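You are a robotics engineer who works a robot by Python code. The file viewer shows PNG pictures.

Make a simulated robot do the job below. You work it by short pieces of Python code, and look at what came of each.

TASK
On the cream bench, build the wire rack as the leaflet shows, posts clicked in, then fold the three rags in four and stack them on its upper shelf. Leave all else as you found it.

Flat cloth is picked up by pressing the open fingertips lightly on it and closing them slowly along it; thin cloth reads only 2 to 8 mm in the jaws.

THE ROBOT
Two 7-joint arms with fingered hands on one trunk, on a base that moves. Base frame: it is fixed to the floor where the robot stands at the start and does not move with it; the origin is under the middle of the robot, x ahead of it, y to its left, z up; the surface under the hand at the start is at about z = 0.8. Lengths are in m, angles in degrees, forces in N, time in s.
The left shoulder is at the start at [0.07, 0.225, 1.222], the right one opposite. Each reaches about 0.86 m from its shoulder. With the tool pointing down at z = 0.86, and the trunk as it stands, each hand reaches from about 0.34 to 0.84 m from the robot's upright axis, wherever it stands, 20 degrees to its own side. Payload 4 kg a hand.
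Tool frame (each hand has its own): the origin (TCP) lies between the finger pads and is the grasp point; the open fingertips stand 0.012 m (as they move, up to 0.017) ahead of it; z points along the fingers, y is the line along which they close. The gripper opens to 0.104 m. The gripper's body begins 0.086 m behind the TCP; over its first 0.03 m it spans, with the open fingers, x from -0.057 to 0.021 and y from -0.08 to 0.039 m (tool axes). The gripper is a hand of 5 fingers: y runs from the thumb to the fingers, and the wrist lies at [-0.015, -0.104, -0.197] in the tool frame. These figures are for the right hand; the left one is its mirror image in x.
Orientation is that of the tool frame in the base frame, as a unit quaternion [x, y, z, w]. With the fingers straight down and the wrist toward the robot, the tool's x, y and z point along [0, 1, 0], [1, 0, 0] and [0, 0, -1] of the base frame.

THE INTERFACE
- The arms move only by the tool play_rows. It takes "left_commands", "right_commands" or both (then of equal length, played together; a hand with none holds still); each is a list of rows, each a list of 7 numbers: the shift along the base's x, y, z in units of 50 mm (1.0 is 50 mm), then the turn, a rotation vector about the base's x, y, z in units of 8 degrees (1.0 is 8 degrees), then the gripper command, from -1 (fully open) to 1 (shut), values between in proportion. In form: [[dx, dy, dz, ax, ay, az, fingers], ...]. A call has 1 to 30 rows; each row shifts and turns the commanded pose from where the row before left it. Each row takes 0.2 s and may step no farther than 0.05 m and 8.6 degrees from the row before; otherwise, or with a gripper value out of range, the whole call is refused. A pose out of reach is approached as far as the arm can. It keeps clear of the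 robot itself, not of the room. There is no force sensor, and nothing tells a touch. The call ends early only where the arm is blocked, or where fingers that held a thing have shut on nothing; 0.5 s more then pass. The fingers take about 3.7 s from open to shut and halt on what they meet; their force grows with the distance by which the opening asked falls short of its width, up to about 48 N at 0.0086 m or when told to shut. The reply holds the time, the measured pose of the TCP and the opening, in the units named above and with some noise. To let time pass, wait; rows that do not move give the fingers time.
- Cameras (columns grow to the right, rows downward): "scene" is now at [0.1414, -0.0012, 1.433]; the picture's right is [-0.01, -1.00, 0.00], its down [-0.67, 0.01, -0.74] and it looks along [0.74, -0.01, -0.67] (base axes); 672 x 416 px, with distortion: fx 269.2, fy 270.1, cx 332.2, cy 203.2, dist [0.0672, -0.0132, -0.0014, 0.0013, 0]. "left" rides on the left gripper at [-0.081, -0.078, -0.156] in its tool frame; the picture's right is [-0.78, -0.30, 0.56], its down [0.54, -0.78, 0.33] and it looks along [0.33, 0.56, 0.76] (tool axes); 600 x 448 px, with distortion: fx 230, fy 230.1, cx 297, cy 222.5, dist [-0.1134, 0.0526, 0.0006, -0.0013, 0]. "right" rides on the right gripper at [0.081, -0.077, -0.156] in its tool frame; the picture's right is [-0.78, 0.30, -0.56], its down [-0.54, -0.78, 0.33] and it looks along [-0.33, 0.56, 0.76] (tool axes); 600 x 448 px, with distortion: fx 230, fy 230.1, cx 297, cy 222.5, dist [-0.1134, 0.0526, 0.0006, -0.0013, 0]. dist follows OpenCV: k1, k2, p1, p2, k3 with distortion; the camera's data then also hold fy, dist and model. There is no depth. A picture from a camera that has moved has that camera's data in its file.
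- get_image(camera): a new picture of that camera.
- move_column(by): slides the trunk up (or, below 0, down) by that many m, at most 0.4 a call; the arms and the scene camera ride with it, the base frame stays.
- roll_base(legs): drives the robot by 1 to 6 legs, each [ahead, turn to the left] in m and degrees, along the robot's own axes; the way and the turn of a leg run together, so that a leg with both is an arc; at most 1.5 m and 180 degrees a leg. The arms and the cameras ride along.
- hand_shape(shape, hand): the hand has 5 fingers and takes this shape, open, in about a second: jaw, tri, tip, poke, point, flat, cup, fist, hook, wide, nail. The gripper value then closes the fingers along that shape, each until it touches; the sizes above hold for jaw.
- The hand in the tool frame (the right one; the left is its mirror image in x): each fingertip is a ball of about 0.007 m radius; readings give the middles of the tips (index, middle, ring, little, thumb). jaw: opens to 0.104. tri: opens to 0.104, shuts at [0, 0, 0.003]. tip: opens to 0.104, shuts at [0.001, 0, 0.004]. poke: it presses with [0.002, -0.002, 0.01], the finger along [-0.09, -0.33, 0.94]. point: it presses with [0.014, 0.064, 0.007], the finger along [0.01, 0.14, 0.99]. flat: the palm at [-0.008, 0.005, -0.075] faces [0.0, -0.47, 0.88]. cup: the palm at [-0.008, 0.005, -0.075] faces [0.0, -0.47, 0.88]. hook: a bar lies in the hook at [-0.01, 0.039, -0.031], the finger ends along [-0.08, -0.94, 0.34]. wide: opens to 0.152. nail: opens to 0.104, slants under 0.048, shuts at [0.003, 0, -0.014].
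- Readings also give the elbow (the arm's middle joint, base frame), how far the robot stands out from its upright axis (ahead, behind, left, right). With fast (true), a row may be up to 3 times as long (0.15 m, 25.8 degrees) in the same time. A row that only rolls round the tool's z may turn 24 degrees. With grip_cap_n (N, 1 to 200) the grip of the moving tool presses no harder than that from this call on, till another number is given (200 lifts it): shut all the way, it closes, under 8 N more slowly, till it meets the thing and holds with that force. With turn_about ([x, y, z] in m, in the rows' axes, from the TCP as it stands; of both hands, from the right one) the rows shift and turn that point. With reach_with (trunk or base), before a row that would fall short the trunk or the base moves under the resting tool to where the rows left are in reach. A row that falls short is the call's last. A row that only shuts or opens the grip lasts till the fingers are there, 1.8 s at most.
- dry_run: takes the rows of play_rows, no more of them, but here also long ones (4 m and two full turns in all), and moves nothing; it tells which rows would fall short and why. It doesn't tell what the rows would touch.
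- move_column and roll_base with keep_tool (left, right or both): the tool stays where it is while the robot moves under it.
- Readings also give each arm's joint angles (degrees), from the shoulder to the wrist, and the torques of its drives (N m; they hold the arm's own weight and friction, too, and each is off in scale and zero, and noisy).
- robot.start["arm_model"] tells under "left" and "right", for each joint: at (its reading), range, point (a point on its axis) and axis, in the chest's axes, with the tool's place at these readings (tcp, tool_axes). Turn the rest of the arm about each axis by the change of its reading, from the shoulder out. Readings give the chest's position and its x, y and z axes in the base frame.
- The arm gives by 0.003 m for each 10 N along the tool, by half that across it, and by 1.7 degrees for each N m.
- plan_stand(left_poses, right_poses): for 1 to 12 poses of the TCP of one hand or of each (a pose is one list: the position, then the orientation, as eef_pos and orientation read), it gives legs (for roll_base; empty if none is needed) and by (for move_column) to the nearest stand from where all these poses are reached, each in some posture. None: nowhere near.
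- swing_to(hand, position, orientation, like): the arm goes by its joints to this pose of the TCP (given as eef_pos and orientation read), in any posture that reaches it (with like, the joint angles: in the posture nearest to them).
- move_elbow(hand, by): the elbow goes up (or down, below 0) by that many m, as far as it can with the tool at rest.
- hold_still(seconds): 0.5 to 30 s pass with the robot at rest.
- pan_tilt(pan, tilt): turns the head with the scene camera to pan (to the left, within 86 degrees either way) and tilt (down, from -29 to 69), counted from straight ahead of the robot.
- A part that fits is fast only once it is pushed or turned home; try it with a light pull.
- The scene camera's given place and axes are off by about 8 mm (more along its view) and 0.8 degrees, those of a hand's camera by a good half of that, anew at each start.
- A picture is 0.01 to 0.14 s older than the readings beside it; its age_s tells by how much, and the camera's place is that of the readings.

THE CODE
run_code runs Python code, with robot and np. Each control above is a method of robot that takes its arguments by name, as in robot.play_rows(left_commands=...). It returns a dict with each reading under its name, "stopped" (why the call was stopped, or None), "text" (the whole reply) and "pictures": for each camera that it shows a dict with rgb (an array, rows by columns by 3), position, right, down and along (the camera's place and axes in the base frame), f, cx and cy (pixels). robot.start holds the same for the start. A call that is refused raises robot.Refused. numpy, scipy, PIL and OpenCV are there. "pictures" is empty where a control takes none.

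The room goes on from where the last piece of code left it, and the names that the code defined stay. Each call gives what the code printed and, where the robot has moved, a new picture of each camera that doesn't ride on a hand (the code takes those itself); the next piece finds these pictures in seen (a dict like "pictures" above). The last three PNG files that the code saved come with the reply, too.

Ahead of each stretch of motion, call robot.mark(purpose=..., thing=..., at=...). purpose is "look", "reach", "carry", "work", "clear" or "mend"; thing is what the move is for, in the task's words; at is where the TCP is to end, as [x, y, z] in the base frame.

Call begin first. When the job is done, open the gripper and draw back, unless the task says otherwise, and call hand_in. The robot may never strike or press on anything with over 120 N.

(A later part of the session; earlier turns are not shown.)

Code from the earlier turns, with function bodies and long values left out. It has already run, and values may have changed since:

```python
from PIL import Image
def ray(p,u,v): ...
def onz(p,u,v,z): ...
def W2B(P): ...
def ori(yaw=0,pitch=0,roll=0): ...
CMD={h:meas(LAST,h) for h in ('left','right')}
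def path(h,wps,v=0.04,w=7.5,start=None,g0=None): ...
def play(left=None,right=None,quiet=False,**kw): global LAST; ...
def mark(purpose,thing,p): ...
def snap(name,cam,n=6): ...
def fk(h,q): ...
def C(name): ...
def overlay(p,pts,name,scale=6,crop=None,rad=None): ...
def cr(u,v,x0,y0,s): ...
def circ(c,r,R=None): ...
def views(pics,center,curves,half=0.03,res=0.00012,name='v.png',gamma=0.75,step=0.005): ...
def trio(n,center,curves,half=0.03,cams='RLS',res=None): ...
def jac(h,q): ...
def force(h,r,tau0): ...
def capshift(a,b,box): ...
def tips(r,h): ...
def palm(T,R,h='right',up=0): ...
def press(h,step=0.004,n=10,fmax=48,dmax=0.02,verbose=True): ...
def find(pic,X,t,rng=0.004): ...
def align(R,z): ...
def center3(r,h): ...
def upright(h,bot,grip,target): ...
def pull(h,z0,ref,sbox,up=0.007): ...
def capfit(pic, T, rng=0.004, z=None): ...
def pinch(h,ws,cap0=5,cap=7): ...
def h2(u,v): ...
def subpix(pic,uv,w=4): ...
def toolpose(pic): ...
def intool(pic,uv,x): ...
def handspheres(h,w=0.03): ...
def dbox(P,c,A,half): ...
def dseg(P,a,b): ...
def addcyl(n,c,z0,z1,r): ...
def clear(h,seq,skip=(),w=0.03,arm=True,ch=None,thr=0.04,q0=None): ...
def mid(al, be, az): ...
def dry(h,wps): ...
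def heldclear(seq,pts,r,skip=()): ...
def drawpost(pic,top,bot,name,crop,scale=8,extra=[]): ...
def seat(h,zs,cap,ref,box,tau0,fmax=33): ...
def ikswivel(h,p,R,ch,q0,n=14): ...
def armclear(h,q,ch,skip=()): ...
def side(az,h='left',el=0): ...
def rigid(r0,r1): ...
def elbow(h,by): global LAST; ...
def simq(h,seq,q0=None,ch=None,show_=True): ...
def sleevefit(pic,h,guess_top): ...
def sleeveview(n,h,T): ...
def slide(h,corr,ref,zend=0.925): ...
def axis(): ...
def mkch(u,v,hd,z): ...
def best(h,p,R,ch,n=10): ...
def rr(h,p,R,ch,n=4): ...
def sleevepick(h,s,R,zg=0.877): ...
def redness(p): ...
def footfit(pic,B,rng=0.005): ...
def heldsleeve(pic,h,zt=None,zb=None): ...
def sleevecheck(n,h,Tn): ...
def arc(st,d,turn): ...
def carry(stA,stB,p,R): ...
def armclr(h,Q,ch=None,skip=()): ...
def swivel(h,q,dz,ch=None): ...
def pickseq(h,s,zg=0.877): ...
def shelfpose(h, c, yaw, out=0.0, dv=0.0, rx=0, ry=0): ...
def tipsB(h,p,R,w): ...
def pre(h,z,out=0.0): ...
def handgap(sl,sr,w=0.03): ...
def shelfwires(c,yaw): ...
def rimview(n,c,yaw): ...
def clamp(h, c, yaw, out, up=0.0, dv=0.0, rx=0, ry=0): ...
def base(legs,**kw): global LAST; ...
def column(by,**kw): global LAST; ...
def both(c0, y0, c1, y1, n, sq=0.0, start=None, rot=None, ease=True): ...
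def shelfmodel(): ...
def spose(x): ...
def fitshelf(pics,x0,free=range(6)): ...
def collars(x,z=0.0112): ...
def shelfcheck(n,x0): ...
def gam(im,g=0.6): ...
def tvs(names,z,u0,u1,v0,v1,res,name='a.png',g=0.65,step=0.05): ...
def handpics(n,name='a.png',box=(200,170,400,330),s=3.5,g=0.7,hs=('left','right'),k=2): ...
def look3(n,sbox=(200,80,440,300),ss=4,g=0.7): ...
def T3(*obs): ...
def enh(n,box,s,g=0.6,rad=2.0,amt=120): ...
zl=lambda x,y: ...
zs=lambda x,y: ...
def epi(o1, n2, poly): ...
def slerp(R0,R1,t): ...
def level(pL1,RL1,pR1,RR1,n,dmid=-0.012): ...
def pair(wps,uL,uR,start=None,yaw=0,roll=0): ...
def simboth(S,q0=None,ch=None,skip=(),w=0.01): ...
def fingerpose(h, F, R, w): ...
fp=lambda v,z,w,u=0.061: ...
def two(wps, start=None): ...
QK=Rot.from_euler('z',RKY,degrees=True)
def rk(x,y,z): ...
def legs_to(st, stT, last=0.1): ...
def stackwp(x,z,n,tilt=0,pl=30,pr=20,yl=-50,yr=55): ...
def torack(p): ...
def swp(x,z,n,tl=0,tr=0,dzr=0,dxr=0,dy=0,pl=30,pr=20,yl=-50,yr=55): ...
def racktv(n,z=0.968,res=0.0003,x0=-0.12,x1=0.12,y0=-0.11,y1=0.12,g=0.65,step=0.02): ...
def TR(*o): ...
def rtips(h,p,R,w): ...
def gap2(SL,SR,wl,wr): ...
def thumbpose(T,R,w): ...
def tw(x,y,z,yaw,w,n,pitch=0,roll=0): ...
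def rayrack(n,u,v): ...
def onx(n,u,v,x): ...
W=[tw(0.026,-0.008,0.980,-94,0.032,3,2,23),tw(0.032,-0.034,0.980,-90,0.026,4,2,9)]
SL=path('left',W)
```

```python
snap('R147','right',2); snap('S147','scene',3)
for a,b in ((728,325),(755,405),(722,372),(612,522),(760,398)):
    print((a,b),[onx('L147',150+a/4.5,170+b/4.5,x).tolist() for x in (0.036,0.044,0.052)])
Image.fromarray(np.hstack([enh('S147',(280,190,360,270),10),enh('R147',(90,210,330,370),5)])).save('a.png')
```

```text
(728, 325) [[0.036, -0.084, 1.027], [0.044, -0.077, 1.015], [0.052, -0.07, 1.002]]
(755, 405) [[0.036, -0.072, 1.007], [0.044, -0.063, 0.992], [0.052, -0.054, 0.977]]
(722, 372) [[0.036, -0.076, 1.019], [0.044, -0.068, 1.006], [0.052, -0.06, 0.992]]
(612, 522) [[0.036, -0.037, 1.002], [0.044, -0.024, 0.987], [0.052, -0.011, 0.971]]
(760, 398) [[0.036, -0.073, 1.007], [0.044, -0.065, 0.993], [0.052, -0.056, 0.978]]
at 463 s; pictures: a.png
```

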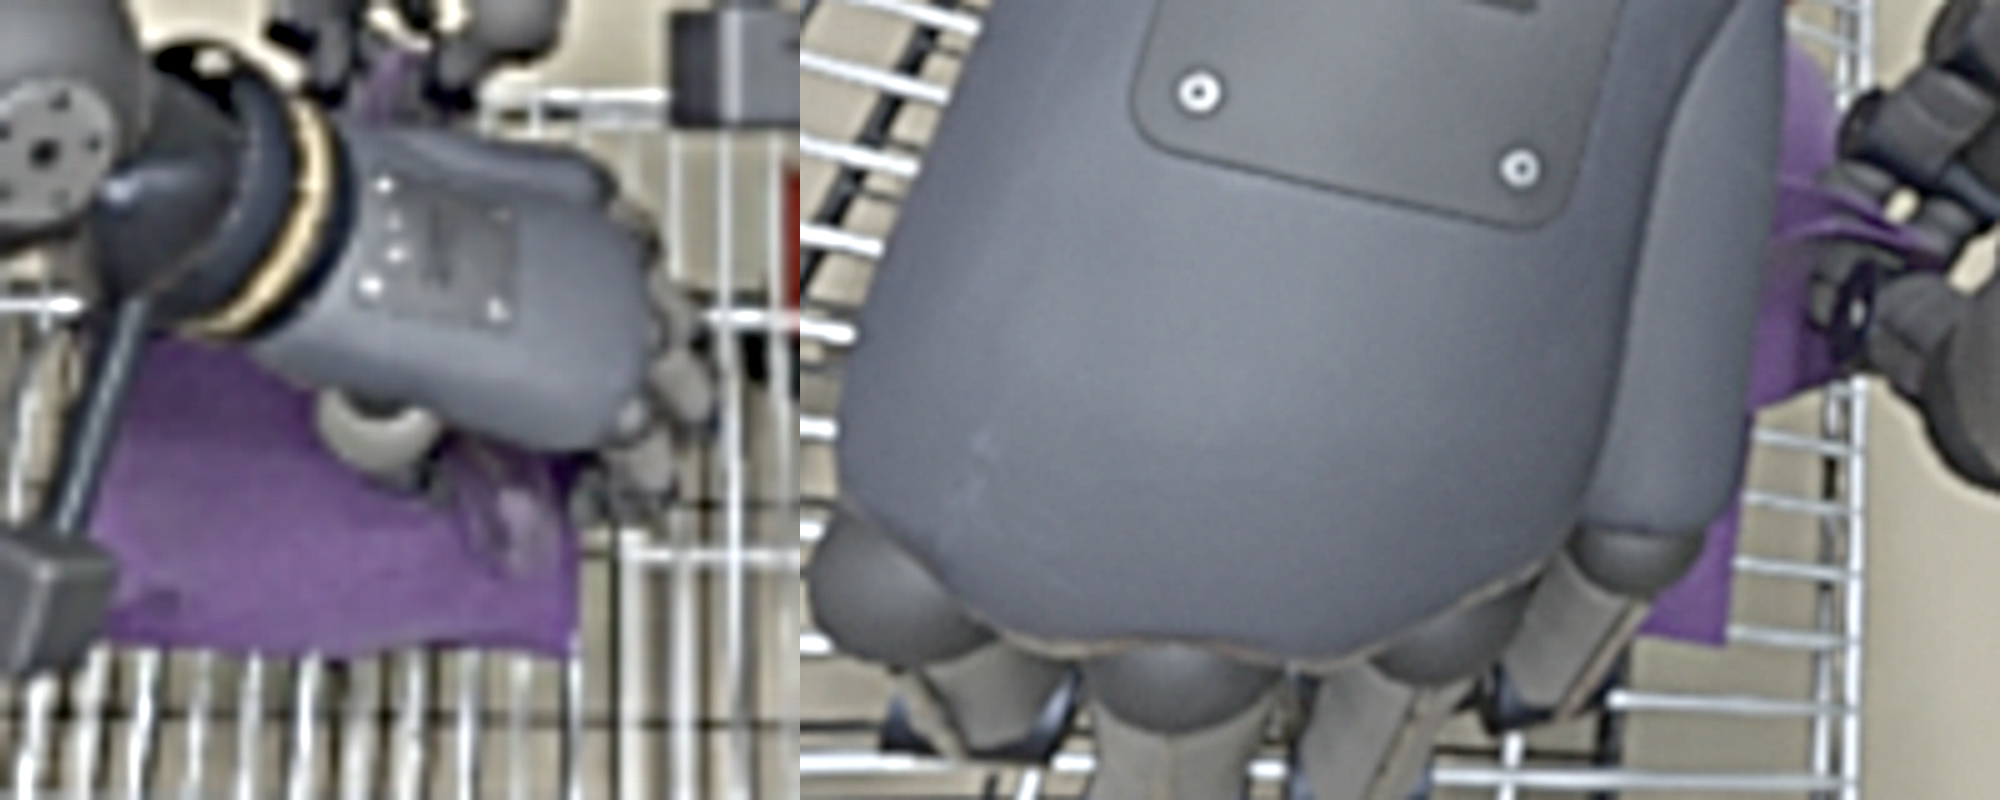

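```python
W=[tw(0.036,-0.044,0.993,-86,0.008,4,2,9),dict(g=1,gnow=True,n=1)]
r=play(left=path('left',W),grip_cap_n=20); look3(148,(260,160,380,280),7); Image.fromarray(enh('L148',(150,170,400,400),4.5)).save('l.png')
```

```text
t 464.8 stopped None
  left p [1.0377 0.1297 0.9969] err mm [ 1.  -0.2  0.5] ypr [-97.    1.9   9. ] w 0.0061 q [36.0, 28.9, -61.6, 96.9, 61.3, -54.6, -40.8]
at 465 s; pictures: scene, s.png, r.png, l.png
```

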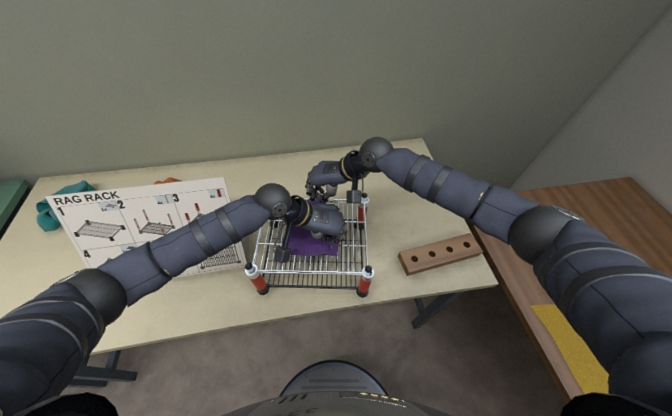

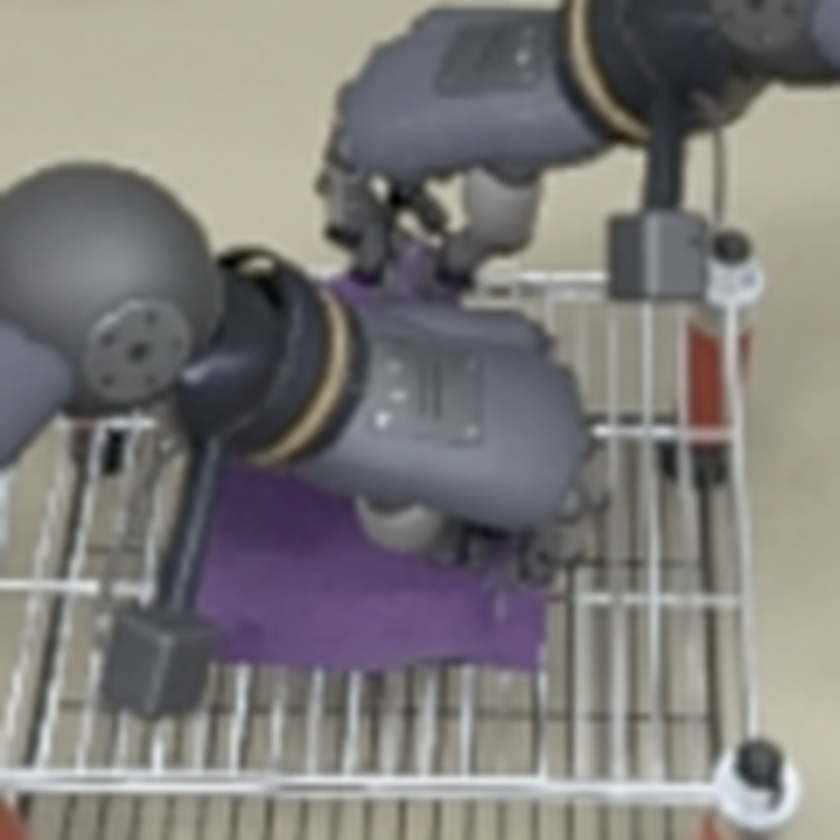

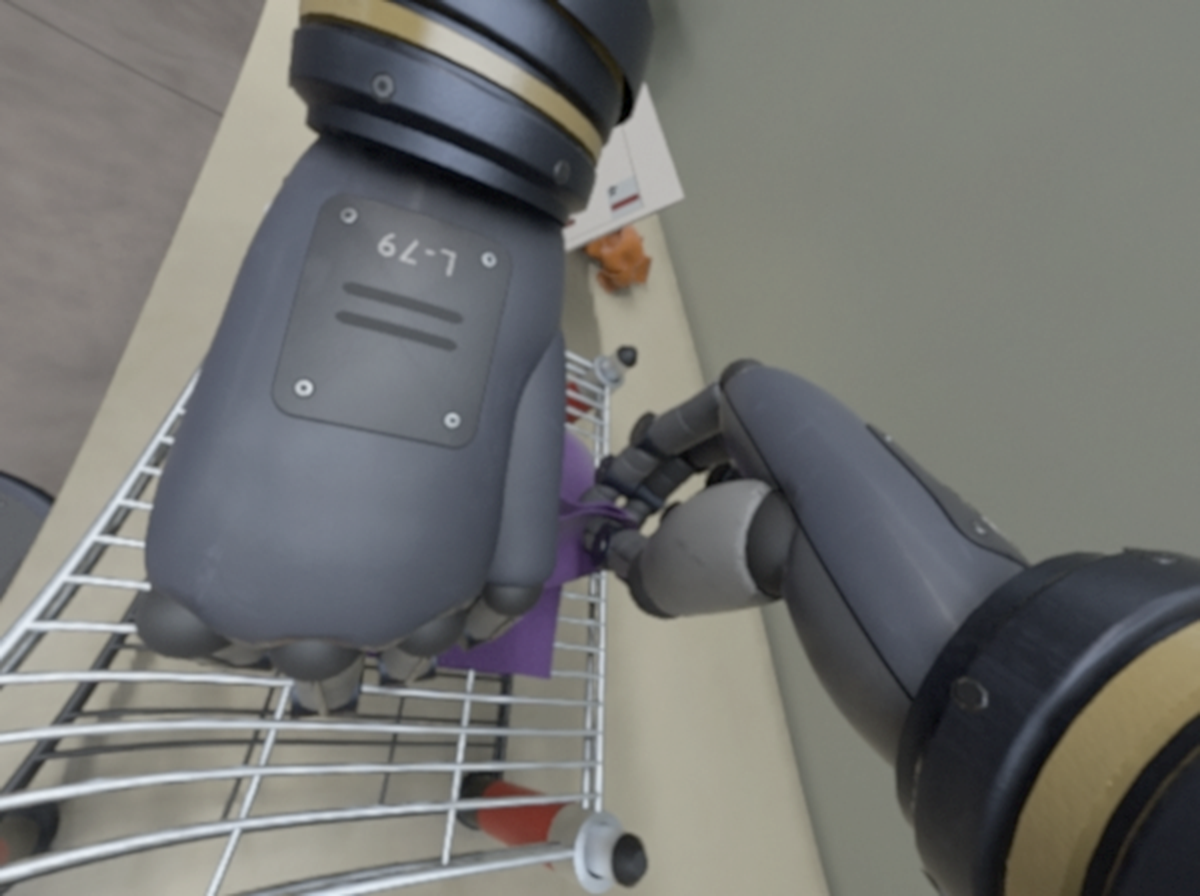

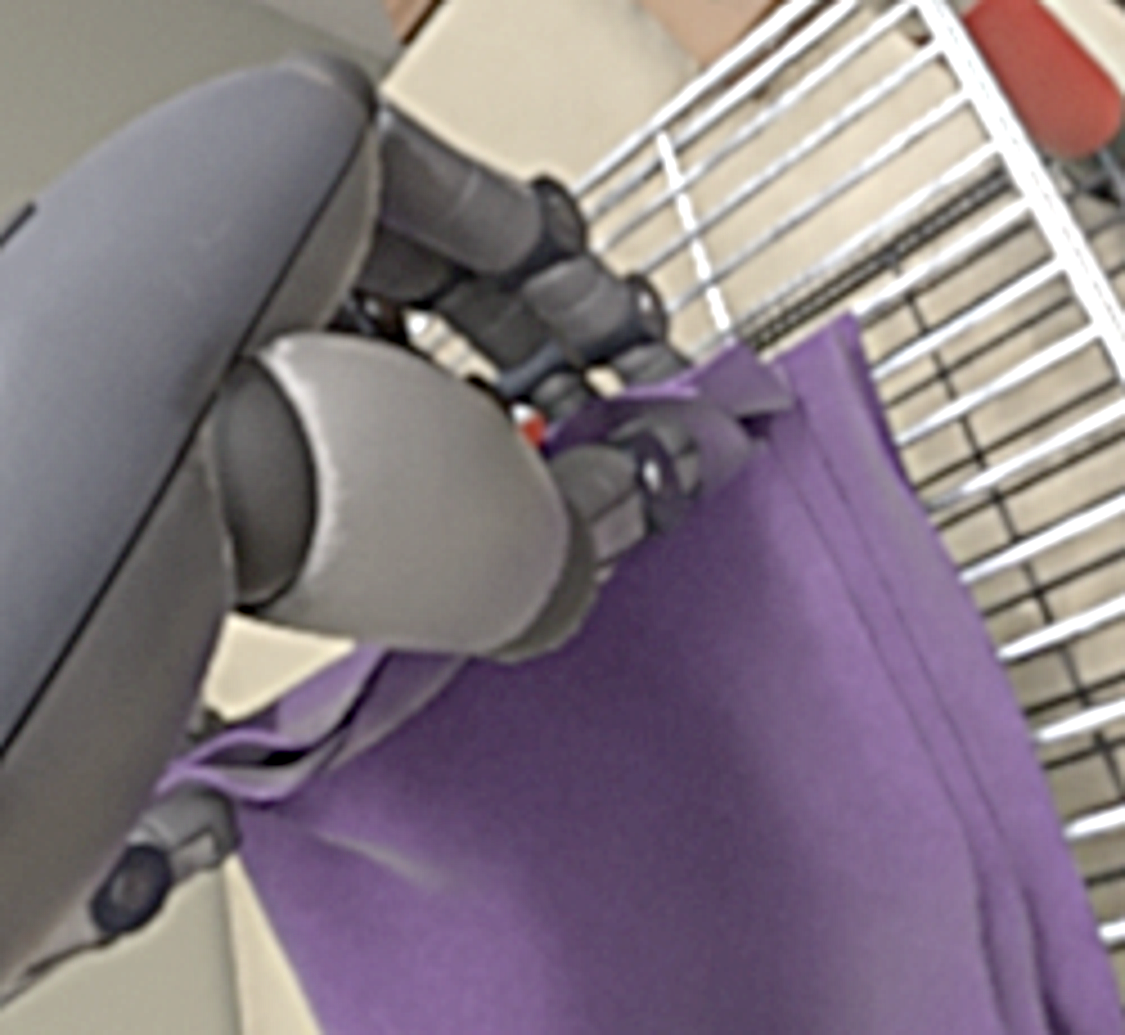

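```python
def sw2(x,z,n,oL,oR,yl=-0.046,yr=0.057,dzr=0,dxr=0):
    return (rk(x,yl,z),QK*ori(*oL),rk(x+dxr,yr,z+dzr),QK*ori(*oR),n)
W=[sw2(0.0,1.035,3,(-75,5,10),(72,8,0),dzr=0.008),sw2(-0.096,1.090,5,(-66,12,10),(68,8,0))]
S=two(W); print(gap2(S['left'],S['right'],0.005,0.005)); Q=simboth(S)
for oL,oR in (((-75,-12,10),(70,28,0)),((-70,-15,14),(68,32,-4)),((-80,-10,14),(72,30,-5))):
    W2=[sw2(-0.025,1.033,4,(-70,0,10),(69,18,0)),sw2(0.044,0.978,5,oL,oR)]
    S2=two(W2,start={h:S[h][-1] for h in S}); print(min(gap2(S2['left'],S2['right'],0.02,0.02))); Q2=simboth(S2,Q)
    for h in S2: print(rtips(h,*S2[h][-1][:2],0.004).tolist())
```

```text
[(0.02, 58, 74), (0.019, 55, 74), (0.022, 55, 74), (0.022, 55, 74), (0.022, 55, 74), (0.023, 55, 74), (0.024, 55, 74), (0.025, 55, 75)]
q end [ 25.  57. -45. 117.  69. -42. -29.] max step 5.0 min margin 27.0 joint 4 err 0.0 elbow [ 0.51 -0.09  1.27]
arm clearance {}
clearance (m,row,sphere of 84): {'rack': (0.0397, 0, 68)} q end 
q end [ 59.   5. -71.  70.  62. -48.  -9.] max step 4.0 min margin 28.0 joint 2 err 0.0 elbow [ 1.26 -0.01  1.27]
arm clearance {}
clearance (m,row,sphere of 84): {} q end 
gap 0.019 8 8
(0.011, 55, 75)
q end [ 36.  23. -64.  97.  41. -67. -20.] max step 6.0 min margin 28.0 joint 4 err 0.0 elbow [ 0.69 -0.02  1.19]
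arm clearance {}
clearance (m,row,sphere of 84): {'rack': (0.0056, 8, 0)} q end 
q end [ 34.  21. -53.  69. 101. -34. -72.] max step 10.0 min margin 31.0 joint 2 err 0.0 elbow [ 1.34 -0.13  1.18]
arm clearance {}
clearance (m,row,sphere of 84): {'rack': (0.0037, 8, 68)} q end 
gap 0.012 9 9
[[0.053, -0.049, 0.971], [0.049, -0.033, 0.974], [0.048, -0.018, 0.981], [0.034, -0.048, 0.977]]
[[0.033, 0.055, 0.979], [0.039, 0.071, 0.979], [0.045, 0.085, 0.983], [0.051, 0.054, 0.971]]
(0.004, 55, 75)
q end [ 36.  21. -65.  98.  32. -71. -13.] max step 6.0 min margin 28.0 joint 4 err 0.0 elbow [ 0.7  -0.02  1.18]
arm clearance {}
clearance (m,row,sphere of 84): {'rack': (0.0047, 8, 0)} q end 
q end [ 29.  21. -50.  72. 102. -28. -77.] max step 12.0 min margin 31.0 joint 2 err 0.0 elbow [ 1.34 -0.15  1.17]
arm clearance {}
clearance (m,row,sphere of 84): {'rack': (0.0031, 8, 68)} q end 
gap 0.005 9 9
[[0.053, -0.048, 0.971], [0.048, -0.032, 0.974], [0.046, -0.018, 0.982], [0.034, -0.049, 0.978]]
[[0.033, 0.055, 0.979], [0.04, 0.071, 0.98], [0.047, 0.085, 0.985], [0.05, 0.055, 0.97]]
(0.012, 55, 75)
q end [ 35.  25. -65.  99.  41. -63. -25.] max step 6.0 min margin 28.0 joint 4 err 0.0 elbow [ 0.68 -0.02  1.19]
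arm clearance {}
clearance (m,row,sphere of 84): {'rack': (0.0057, 8, 0)} q end 
q end [ 31.  21. -52.  71. 102. -31. -78.] max step 11.0 min margin 31.0 joint 2 err 0.0 elbow [ 1.34 -0.14  1.17]
arm clearance {}
clearance (m,row,sphere of 84): {'rack': (0.0034, 8, 68)} q end 
gap 0.013 9 9
[[0.053, -0.049, 0.971], [0.05, -0.033, 0.975], [0.05, -0.018, 0.983], [0.034, -0.047, 0.977]]
[[0.033, 0.055, 0.979], [0.039, 0.071, 0.98], [0.045, 0.085, 0.985], [0.051, 0.055, 0.97]]
at 465 s; pictures: none, as the robot has not moved
```

```python
mark('mend','purple rag',rk(-0.096,0.0,1.09))
r=play(**S); look3(149,(250,150,390,290),6)
```

```text
t 467.1 stopped None
  left p [0.8947 0.1539 1.0909] err mm [-0.1  0.3  0.9] ypr [-76.7  11.9   9.8] w 0.0049 q [25.7, 57.1, -45.1, 117.3, 69.6, -42.7, -28.8]
  right p [0.9122 0.2549 1.0918] err mm [-1.1  0.   1.8] ypr [57.7  7.9 -0. ] w 0.0046 q [59.3, 4.7, -71.9, 70.7, 62.2, -48.0, -8.5]
at 468 s; pictures: scene, s.png, l.png, r.png
```

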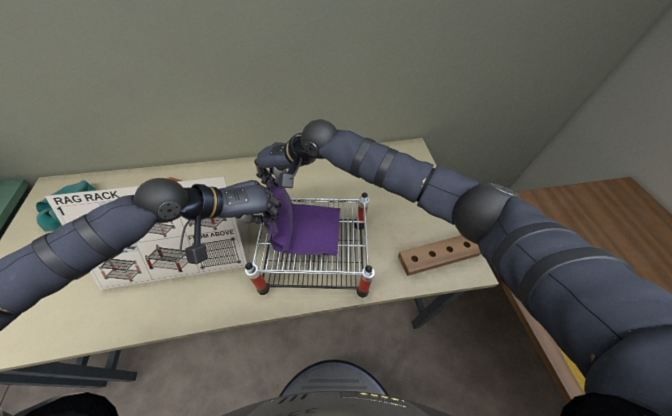

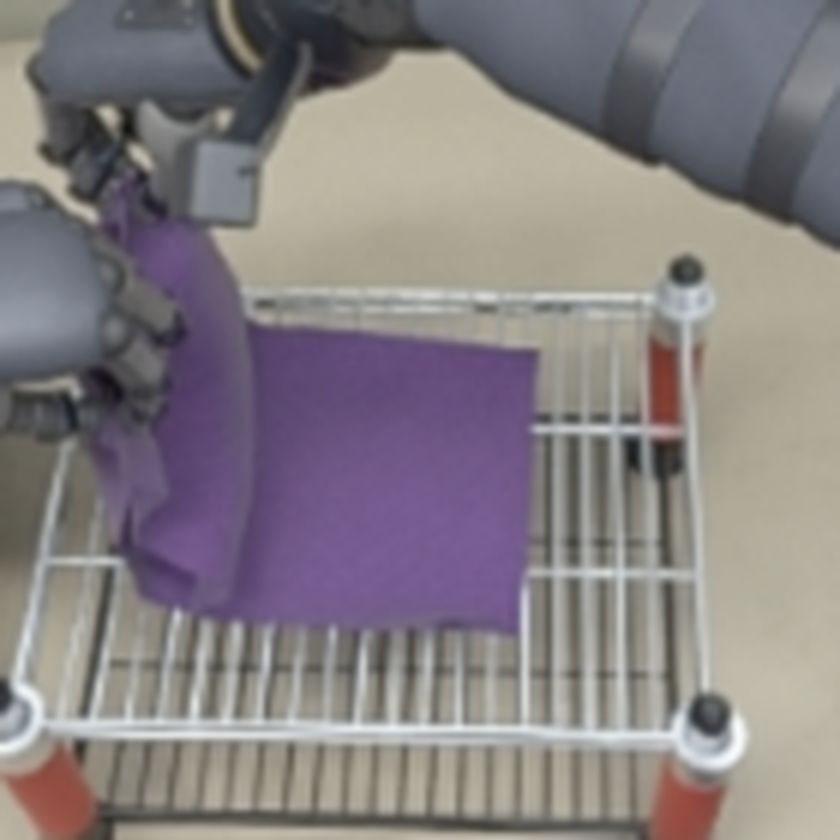

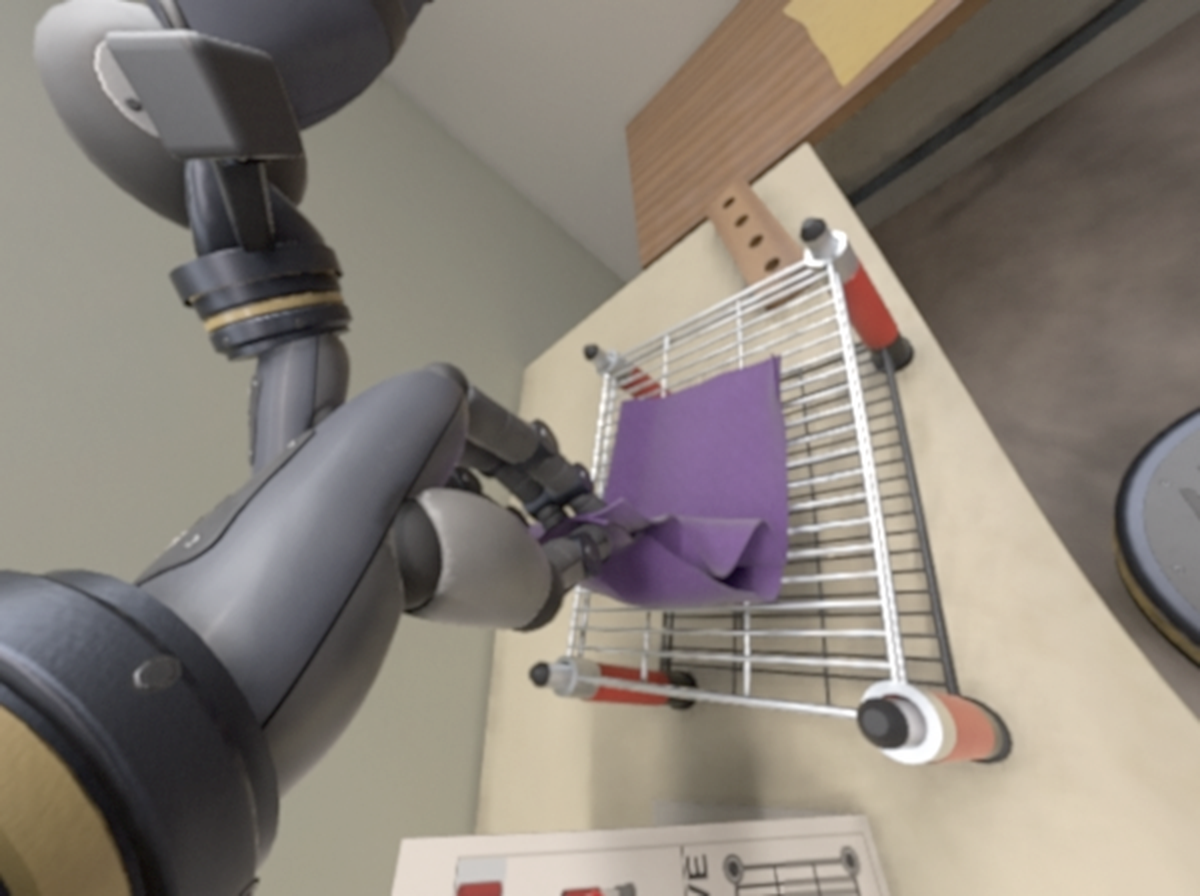

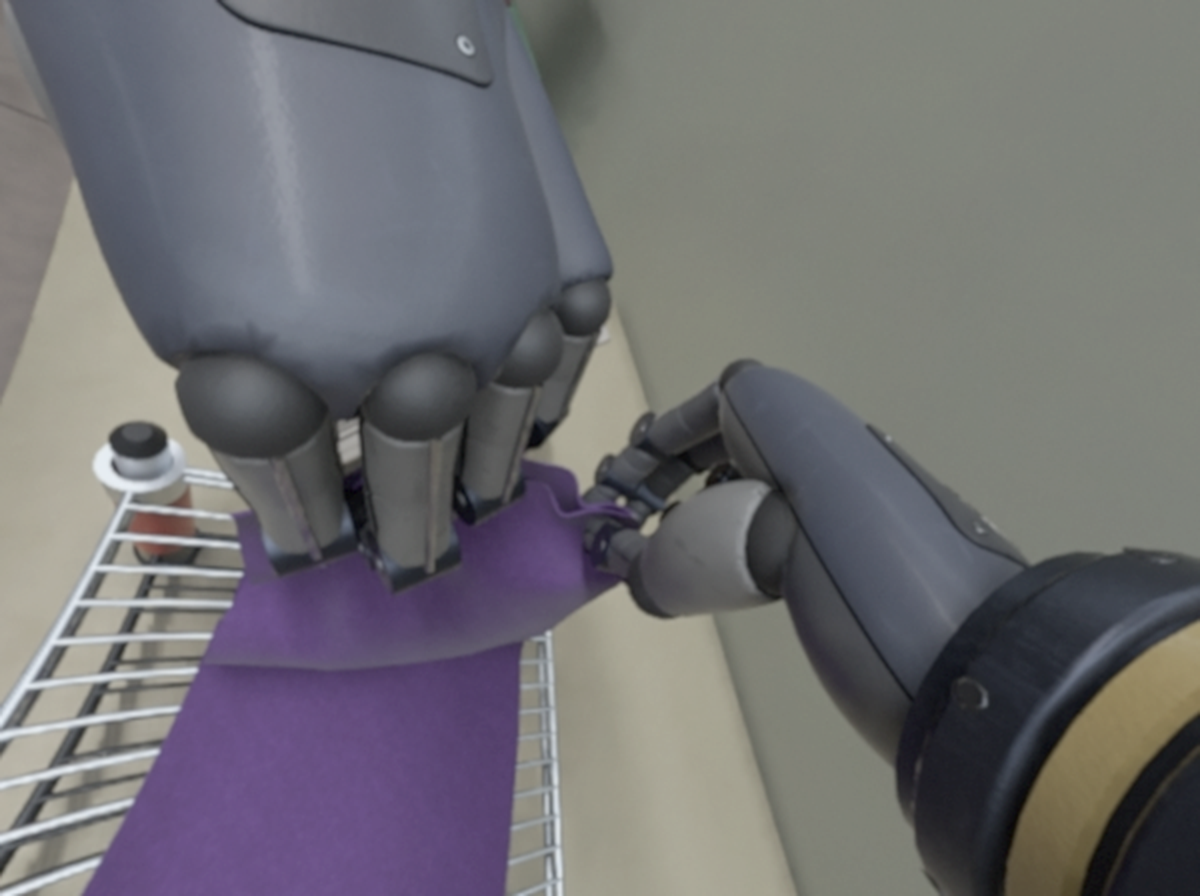

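```python
Image.fromarray(enh('L149',(280,165,410,320),7)).save('a.png')
for nm,(a,b) in dict(cn=(780,598),cn2=(745,600),footn=(779,356),footf=(622,402)).items(): print(nm,[torack(W2B(onz(C('L149'),a/2,b/2,z))).round(3) for z in (0.96,0.97)])
print('bulge',TR(('L149',765/2,520/2),('S149',250+195/6,150+605/6),('R149',205/2,662/2)))
print('kink',TR(('L149',722/2,578/2),('S149',250+135/6,150+545/6)))
for nm,(a,b) in dict(cn=(140,598),footn=(513,635),footf=(538,350)).items(): print(nm,[torack(W2B(onz(C('S149'),250+a/6,150+b/6,z))).round(3) for z in (0.96,0.97)])
```

```text
cn [array([-0.097, -0.064,  0.96 ]), array([-0.099, -0.069,  0.97 ])]
cn2 [array([-0.097, -0.043,  0.96 ]), array([-0.099, -0.048,  0.97 ])]
footn [array([ 0.066, -0.073,  0.96 ]), array([ 0.058, -0.078,  0.97 ])]
footf [array([0.084, 0.081, 0.96 ]), array([0.075, 0.07 , 0.97 ])]
bulge (array([-0.0622, -0.0705,  0.9846]), [[1.1, 1.9], [2.8, -1.5], [-3.6, -6.6]])
kink (array([-0.0944, -0.056 ,  1.0044]), [[1.0, -0.2], [-0.1, -0.4]])
cn [array([-0.099, -0.061,  0.96 ]), array([-0.097, -0.065,  0.97 ])]
footn [array([ 0.068, -0.075,  0.96 ]), array([ 0.069, -0.079,  0.97 ])]
footf [array([0.078, 0.078, 0.96 ]), array([0.078, 0.071, 0.97 ])]
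at 468 s; pictures: a.png
```

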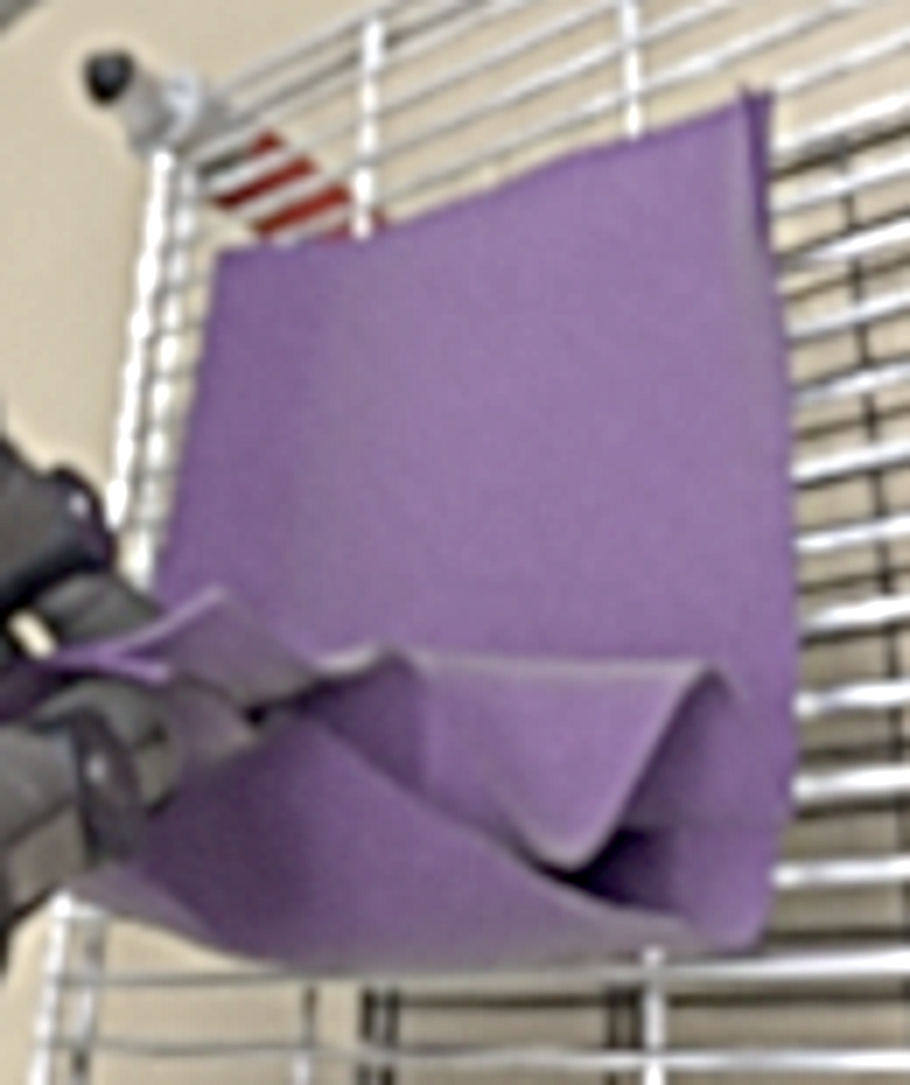

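```python
oL,oR=(-66,12,10),(68,8,0)
S=two([sw2(-0.075,1.135,3,oL,oR),sw2(-0.097,1.112,2,oL,oR),sw2(-0.099,1.095,2,oL,oR)])
r=play(**S); look3(150,(250,150,390,290),6); Image.fromarray(enh('L150',(280,165,410,320),7)).save('l.png')
```

```text
t 469.6 stopped None
  left p [0.8926 0.1545 1.096 ] err mm [0.7 0.3 1. ] ypr [-76.7  11.7   9.8] w 0.0049 q [25.9, 57.7, -44.6, 117.7, 70.3, -43.2, -28.9]
  right p [0.9101 0.2552 1.096 ] err mm [-0.3 -0.2  1. ] ypr [57.7  8.  -0.1] w 0.0046 q [60.1, 4.5, -72.5, 70.8, 62.5, -47.9, -7.8]
at 470 s; pictures: scene, s.png, r.png, l.png
```

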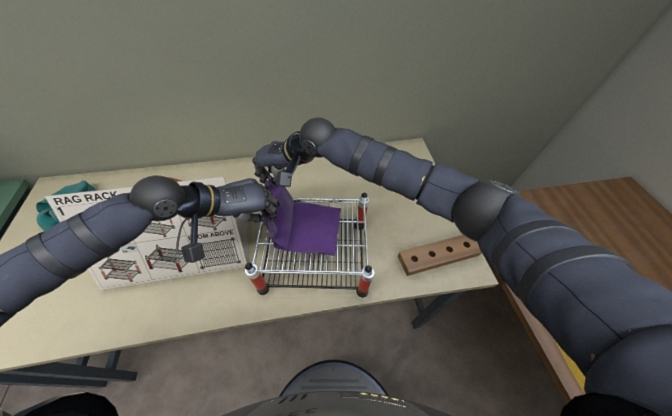

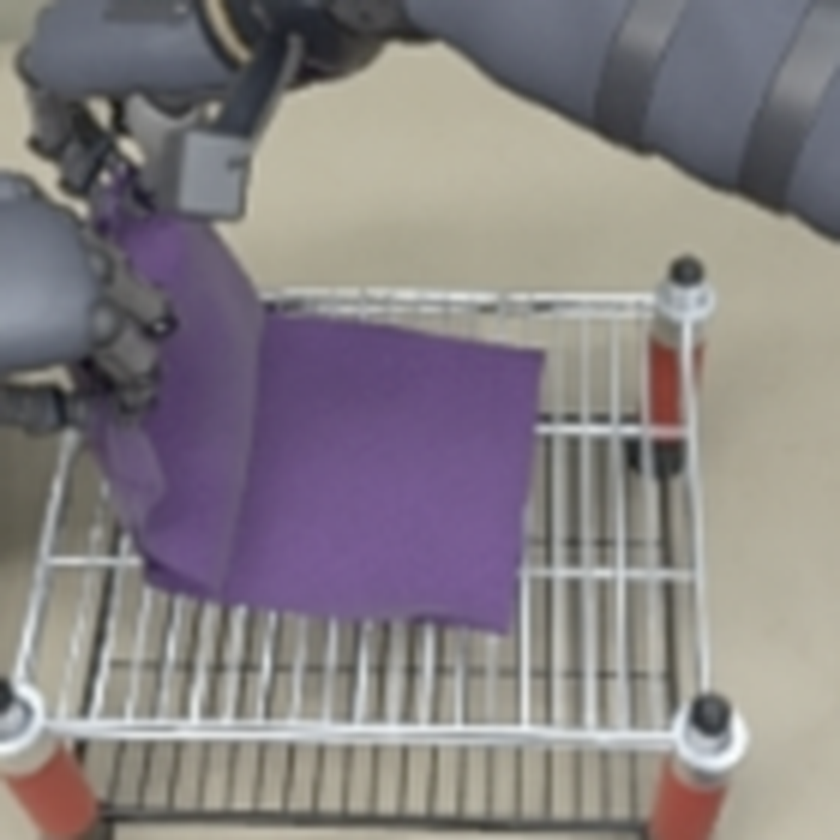

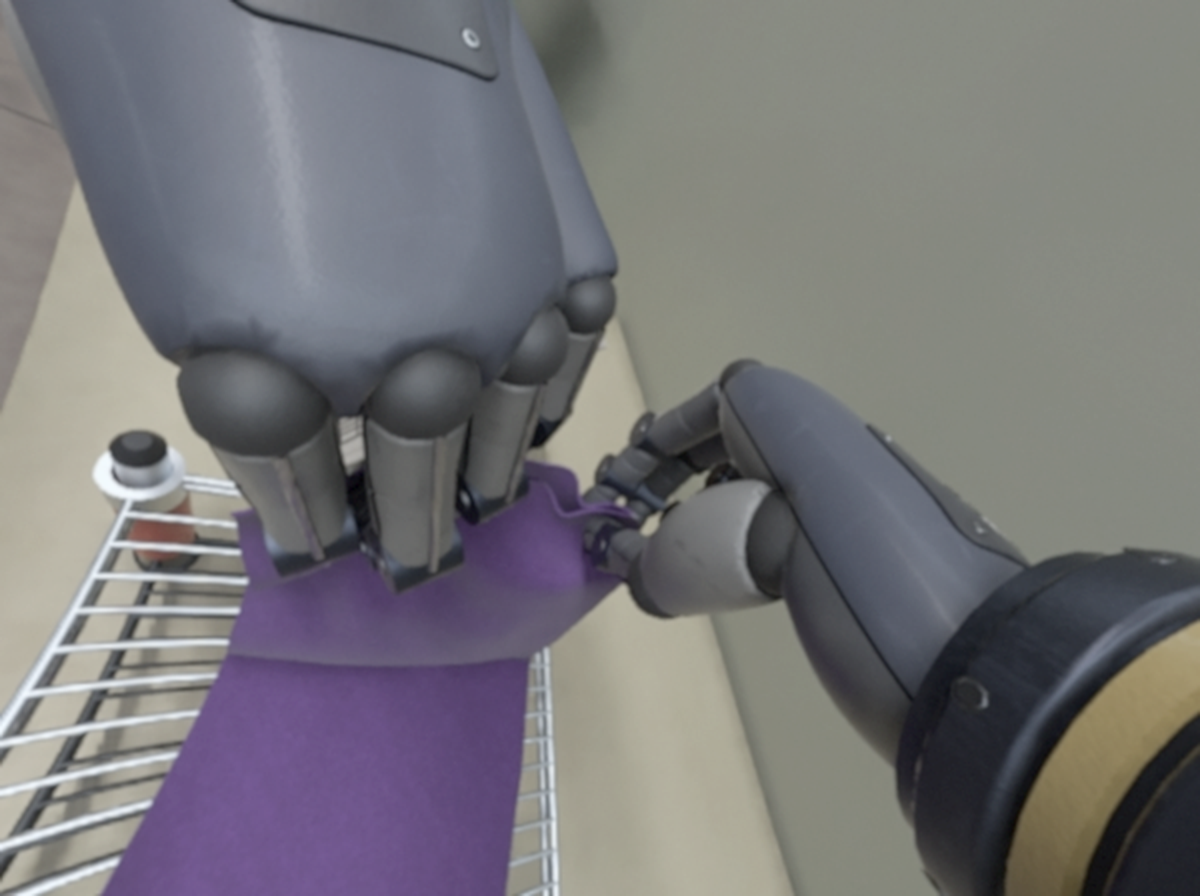

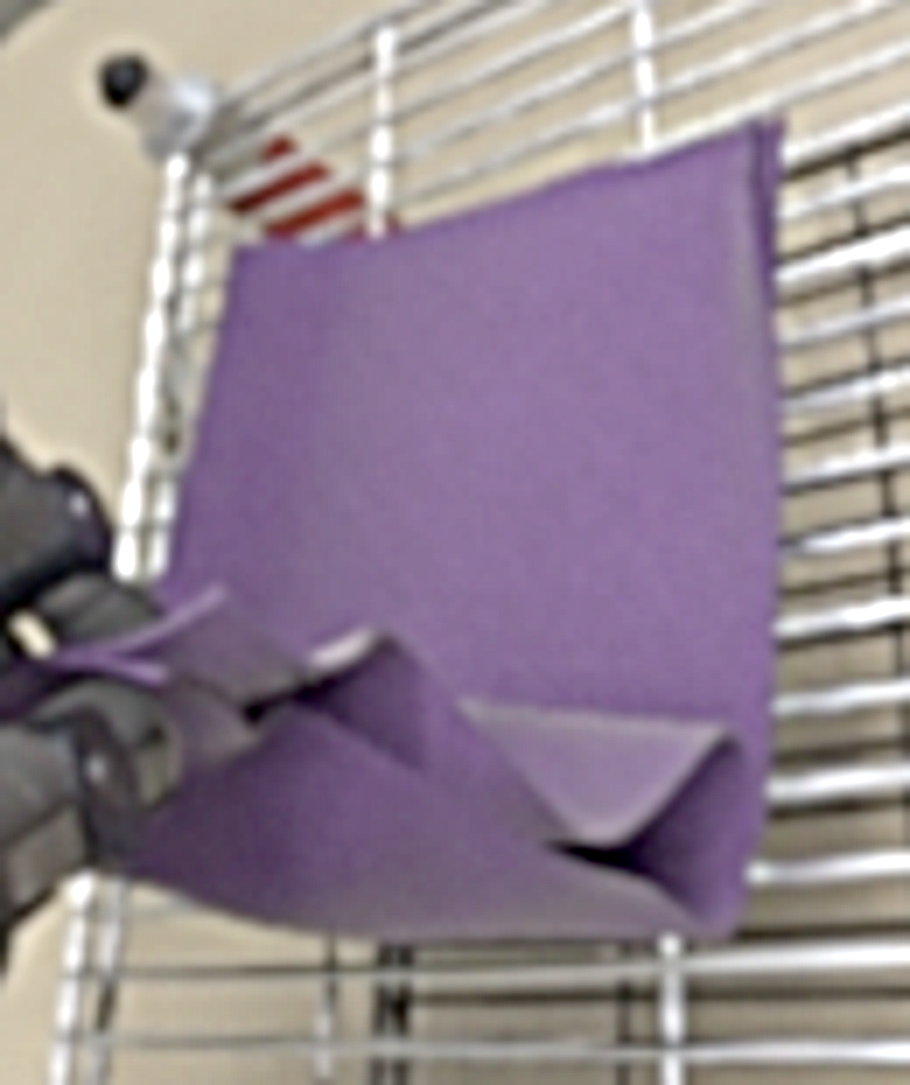

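```python
S=two([sw2(-0.122,1.060,3,oL,oR,yl=-0.029,yr=0.074,dxr=0.008)]); Q=simboth(S)
r=play(**S); look3(151,(250,150,390,290),6); Image.fromarray(enh('L151',(280,155,430,340),6)).save('l.png')
```

```text
q end [ 24.  57. -45. 110.  77. -39. -40.] max step 4.0 min margin 29.0 joint 4 err 0.0 elbow [ 0.51 -0.09  1.26]
arm clearance {}
clearance (m,row,sphere of 84): {} q end 
q end [ 59.  -1. -73.  59.  66. -43. -16.] max step 4.0 min margin 22.0 joint 2 err 0.0 elbow [ 1.23 -0.01  1.27]
arm clearance {}
clearance (m,row,sphere of 84): {} q end 
gap 0.026 3 3
t 470.8 stopped None
  left p [0.8728 0.175  1.06  ] err mm [ 0.5 -0.   0. ] ypr [-76.7  11.8   9.6] w 0.0049 q [24.7, 56.9, -45.5, 109.6, 77.1, -39.6, -40.1]
  right p [0.8983 0.2743 1.0609] err mm [-0.4 -0.6  0.9] ypr [57.7  8.   0.1] w 0.0046 q [58.6, -0.9, -72.3, 58.8, 65.6, -43.7, -16.1]
at 471 s; pictures: scene, s.png, r.png, l.png
```

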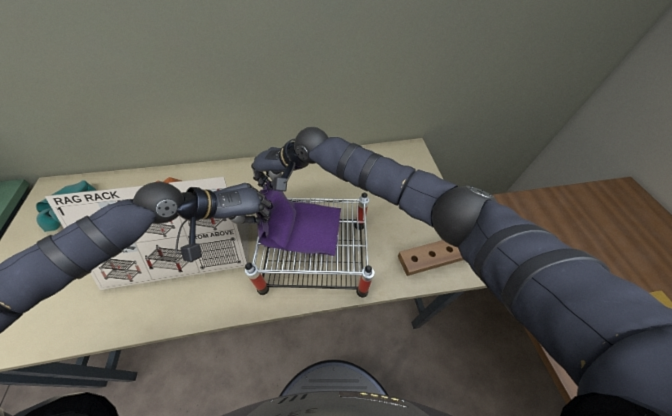

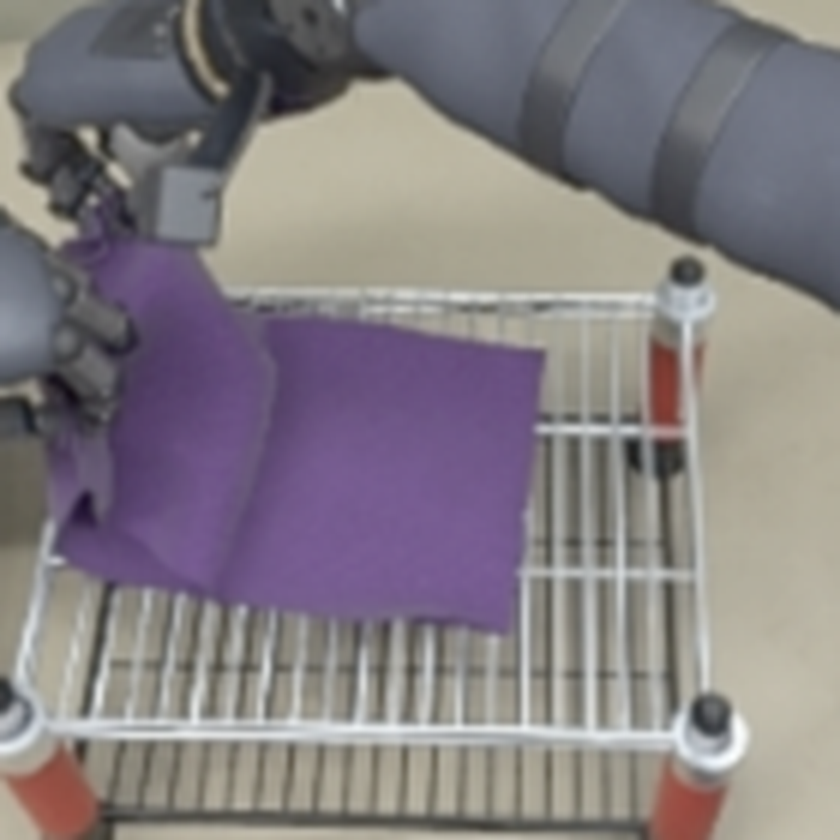

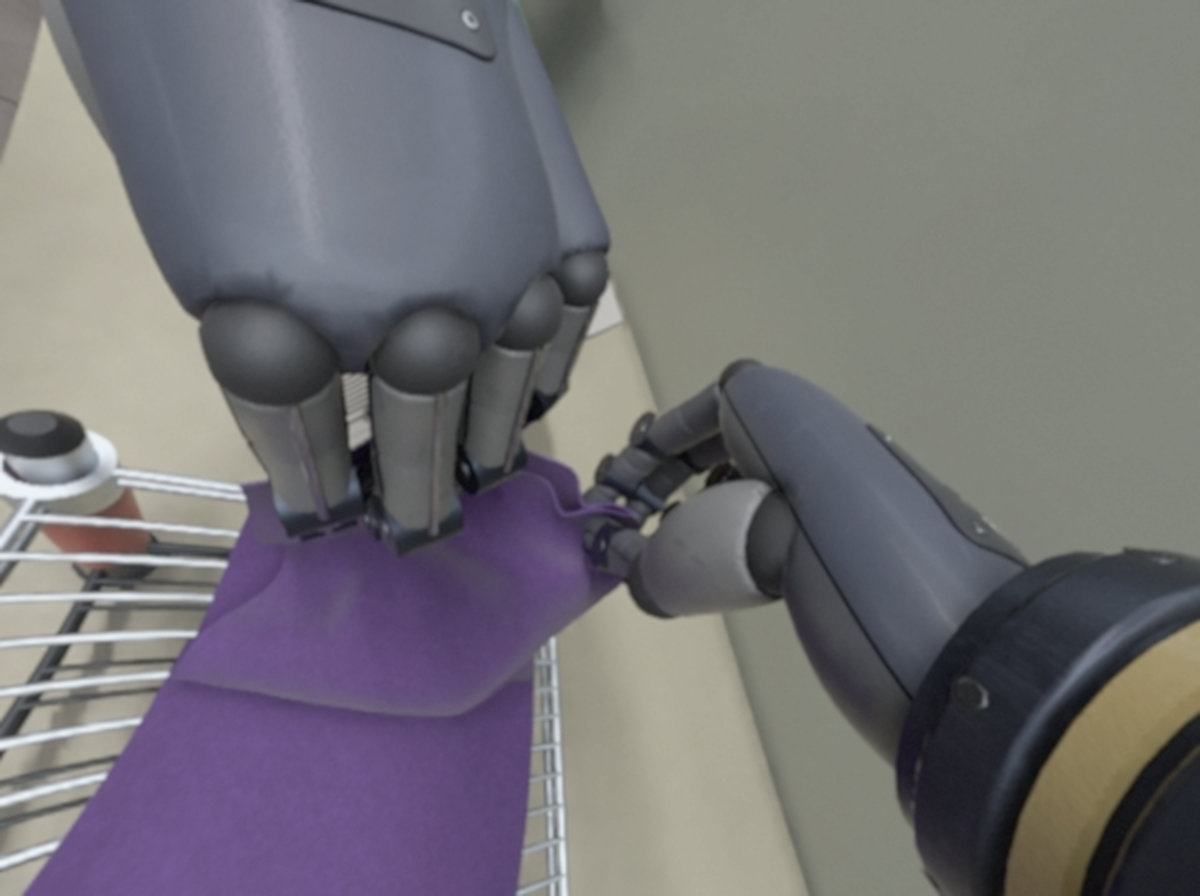

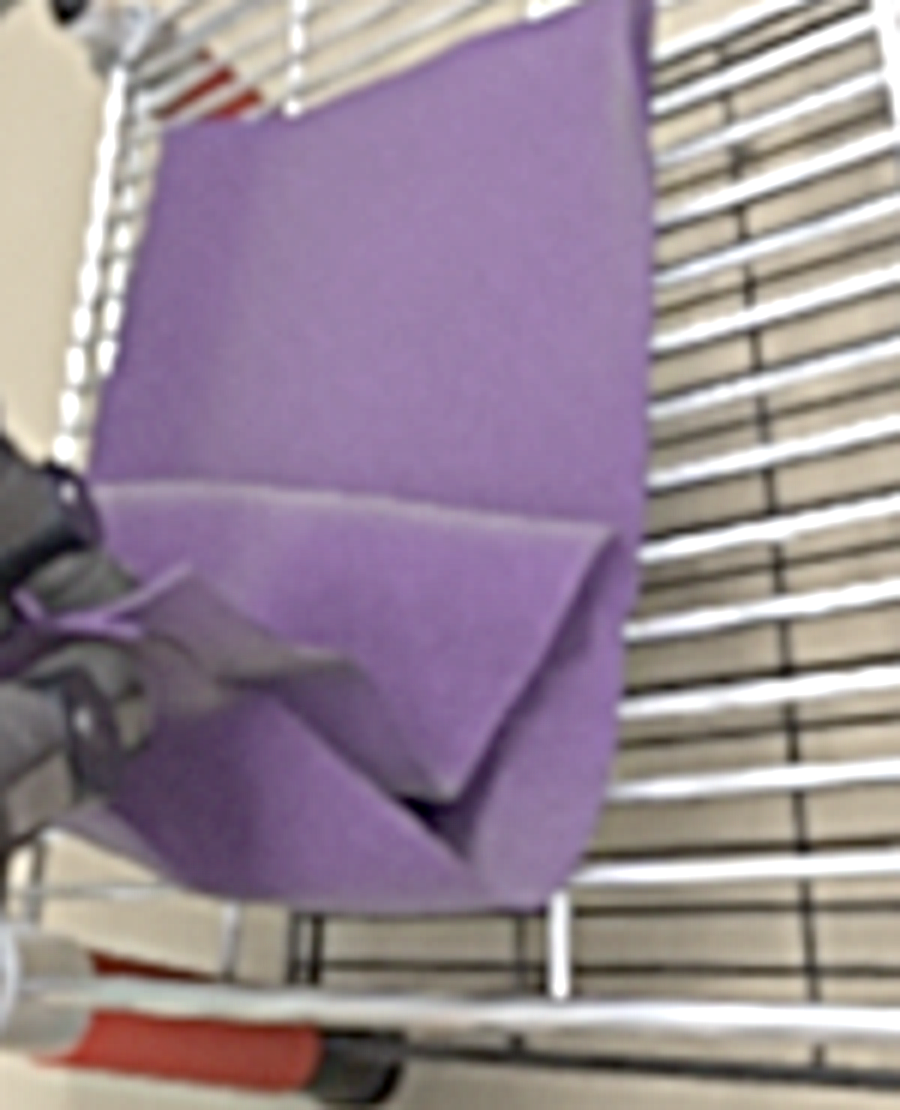

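```python
W=[sw2(-0.094,1.093,2,oL,oR,yl=-0.031,yr=0.072,dxr=0.010),sw2(-0.028,1.036,4,(-72,0,11),(67,18,0),yl=-0.039,yr=0.064,dxr=0.011),sw2(0.038,0.979,5,(-80,-10,13),(68,29,-3),yl=-0.047,yr=0.056,dxr=0.012)]
S=two(W); print(min(gap2(S['left'],S['right'],0.02,0.02))); Q=simboth(S)
mark('work','purple rag',rk(0.044,0.005,0.979))
r=play(**S); look3(152,(250,150,390,290),6); Image.fromarray(enh('L152',(240,190,390,448),4.5)).save('l.png')
```

```text
(0.016, 55, 75)
q end [ 36.  26. -65.  99.  42. -63. -26.] max step 6.0 min margin 29.0 joint 4 err 0.0 elbow [ 0.67 -0.02  1.19]
arm clearance {}
clearance (m,row,sphere of 84): {'rack': (0.0067, 10, 0)} q end 
q end [ 32.  23. -55.  73.  99. -28. -70.] max step 11.0 min margin 25.0 joint 2 err 0.0 elbow [ 1.35 -0.14  1.18]
arm clearance {}
clearance (m,row,sphere of 84): {'rack': (0.0046, 10, 68)} q end 
gap 0.017 11 11
t 473.6 stopped None
  left p [1.0286 0.1284 0.9806] err mm [ 2.2 -0.1  1.6] ypr [-90.6 -10.4  12.8] w 0.0049 q [36.3, 25.3, -65.3, 98.8, 42.5, -63.6, -25.6]
  right p [1.0588 0.2277 0.9808] err mm [2.  0.1 1.8] ypr [57.7 29.3 -2.9] w 0.0046 q [32.9, 24.1, -56.4, 73.2, 101.8, -26.7, -71.5]
at 474 s; pictures: scene, s.png, r.png, l.png
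```

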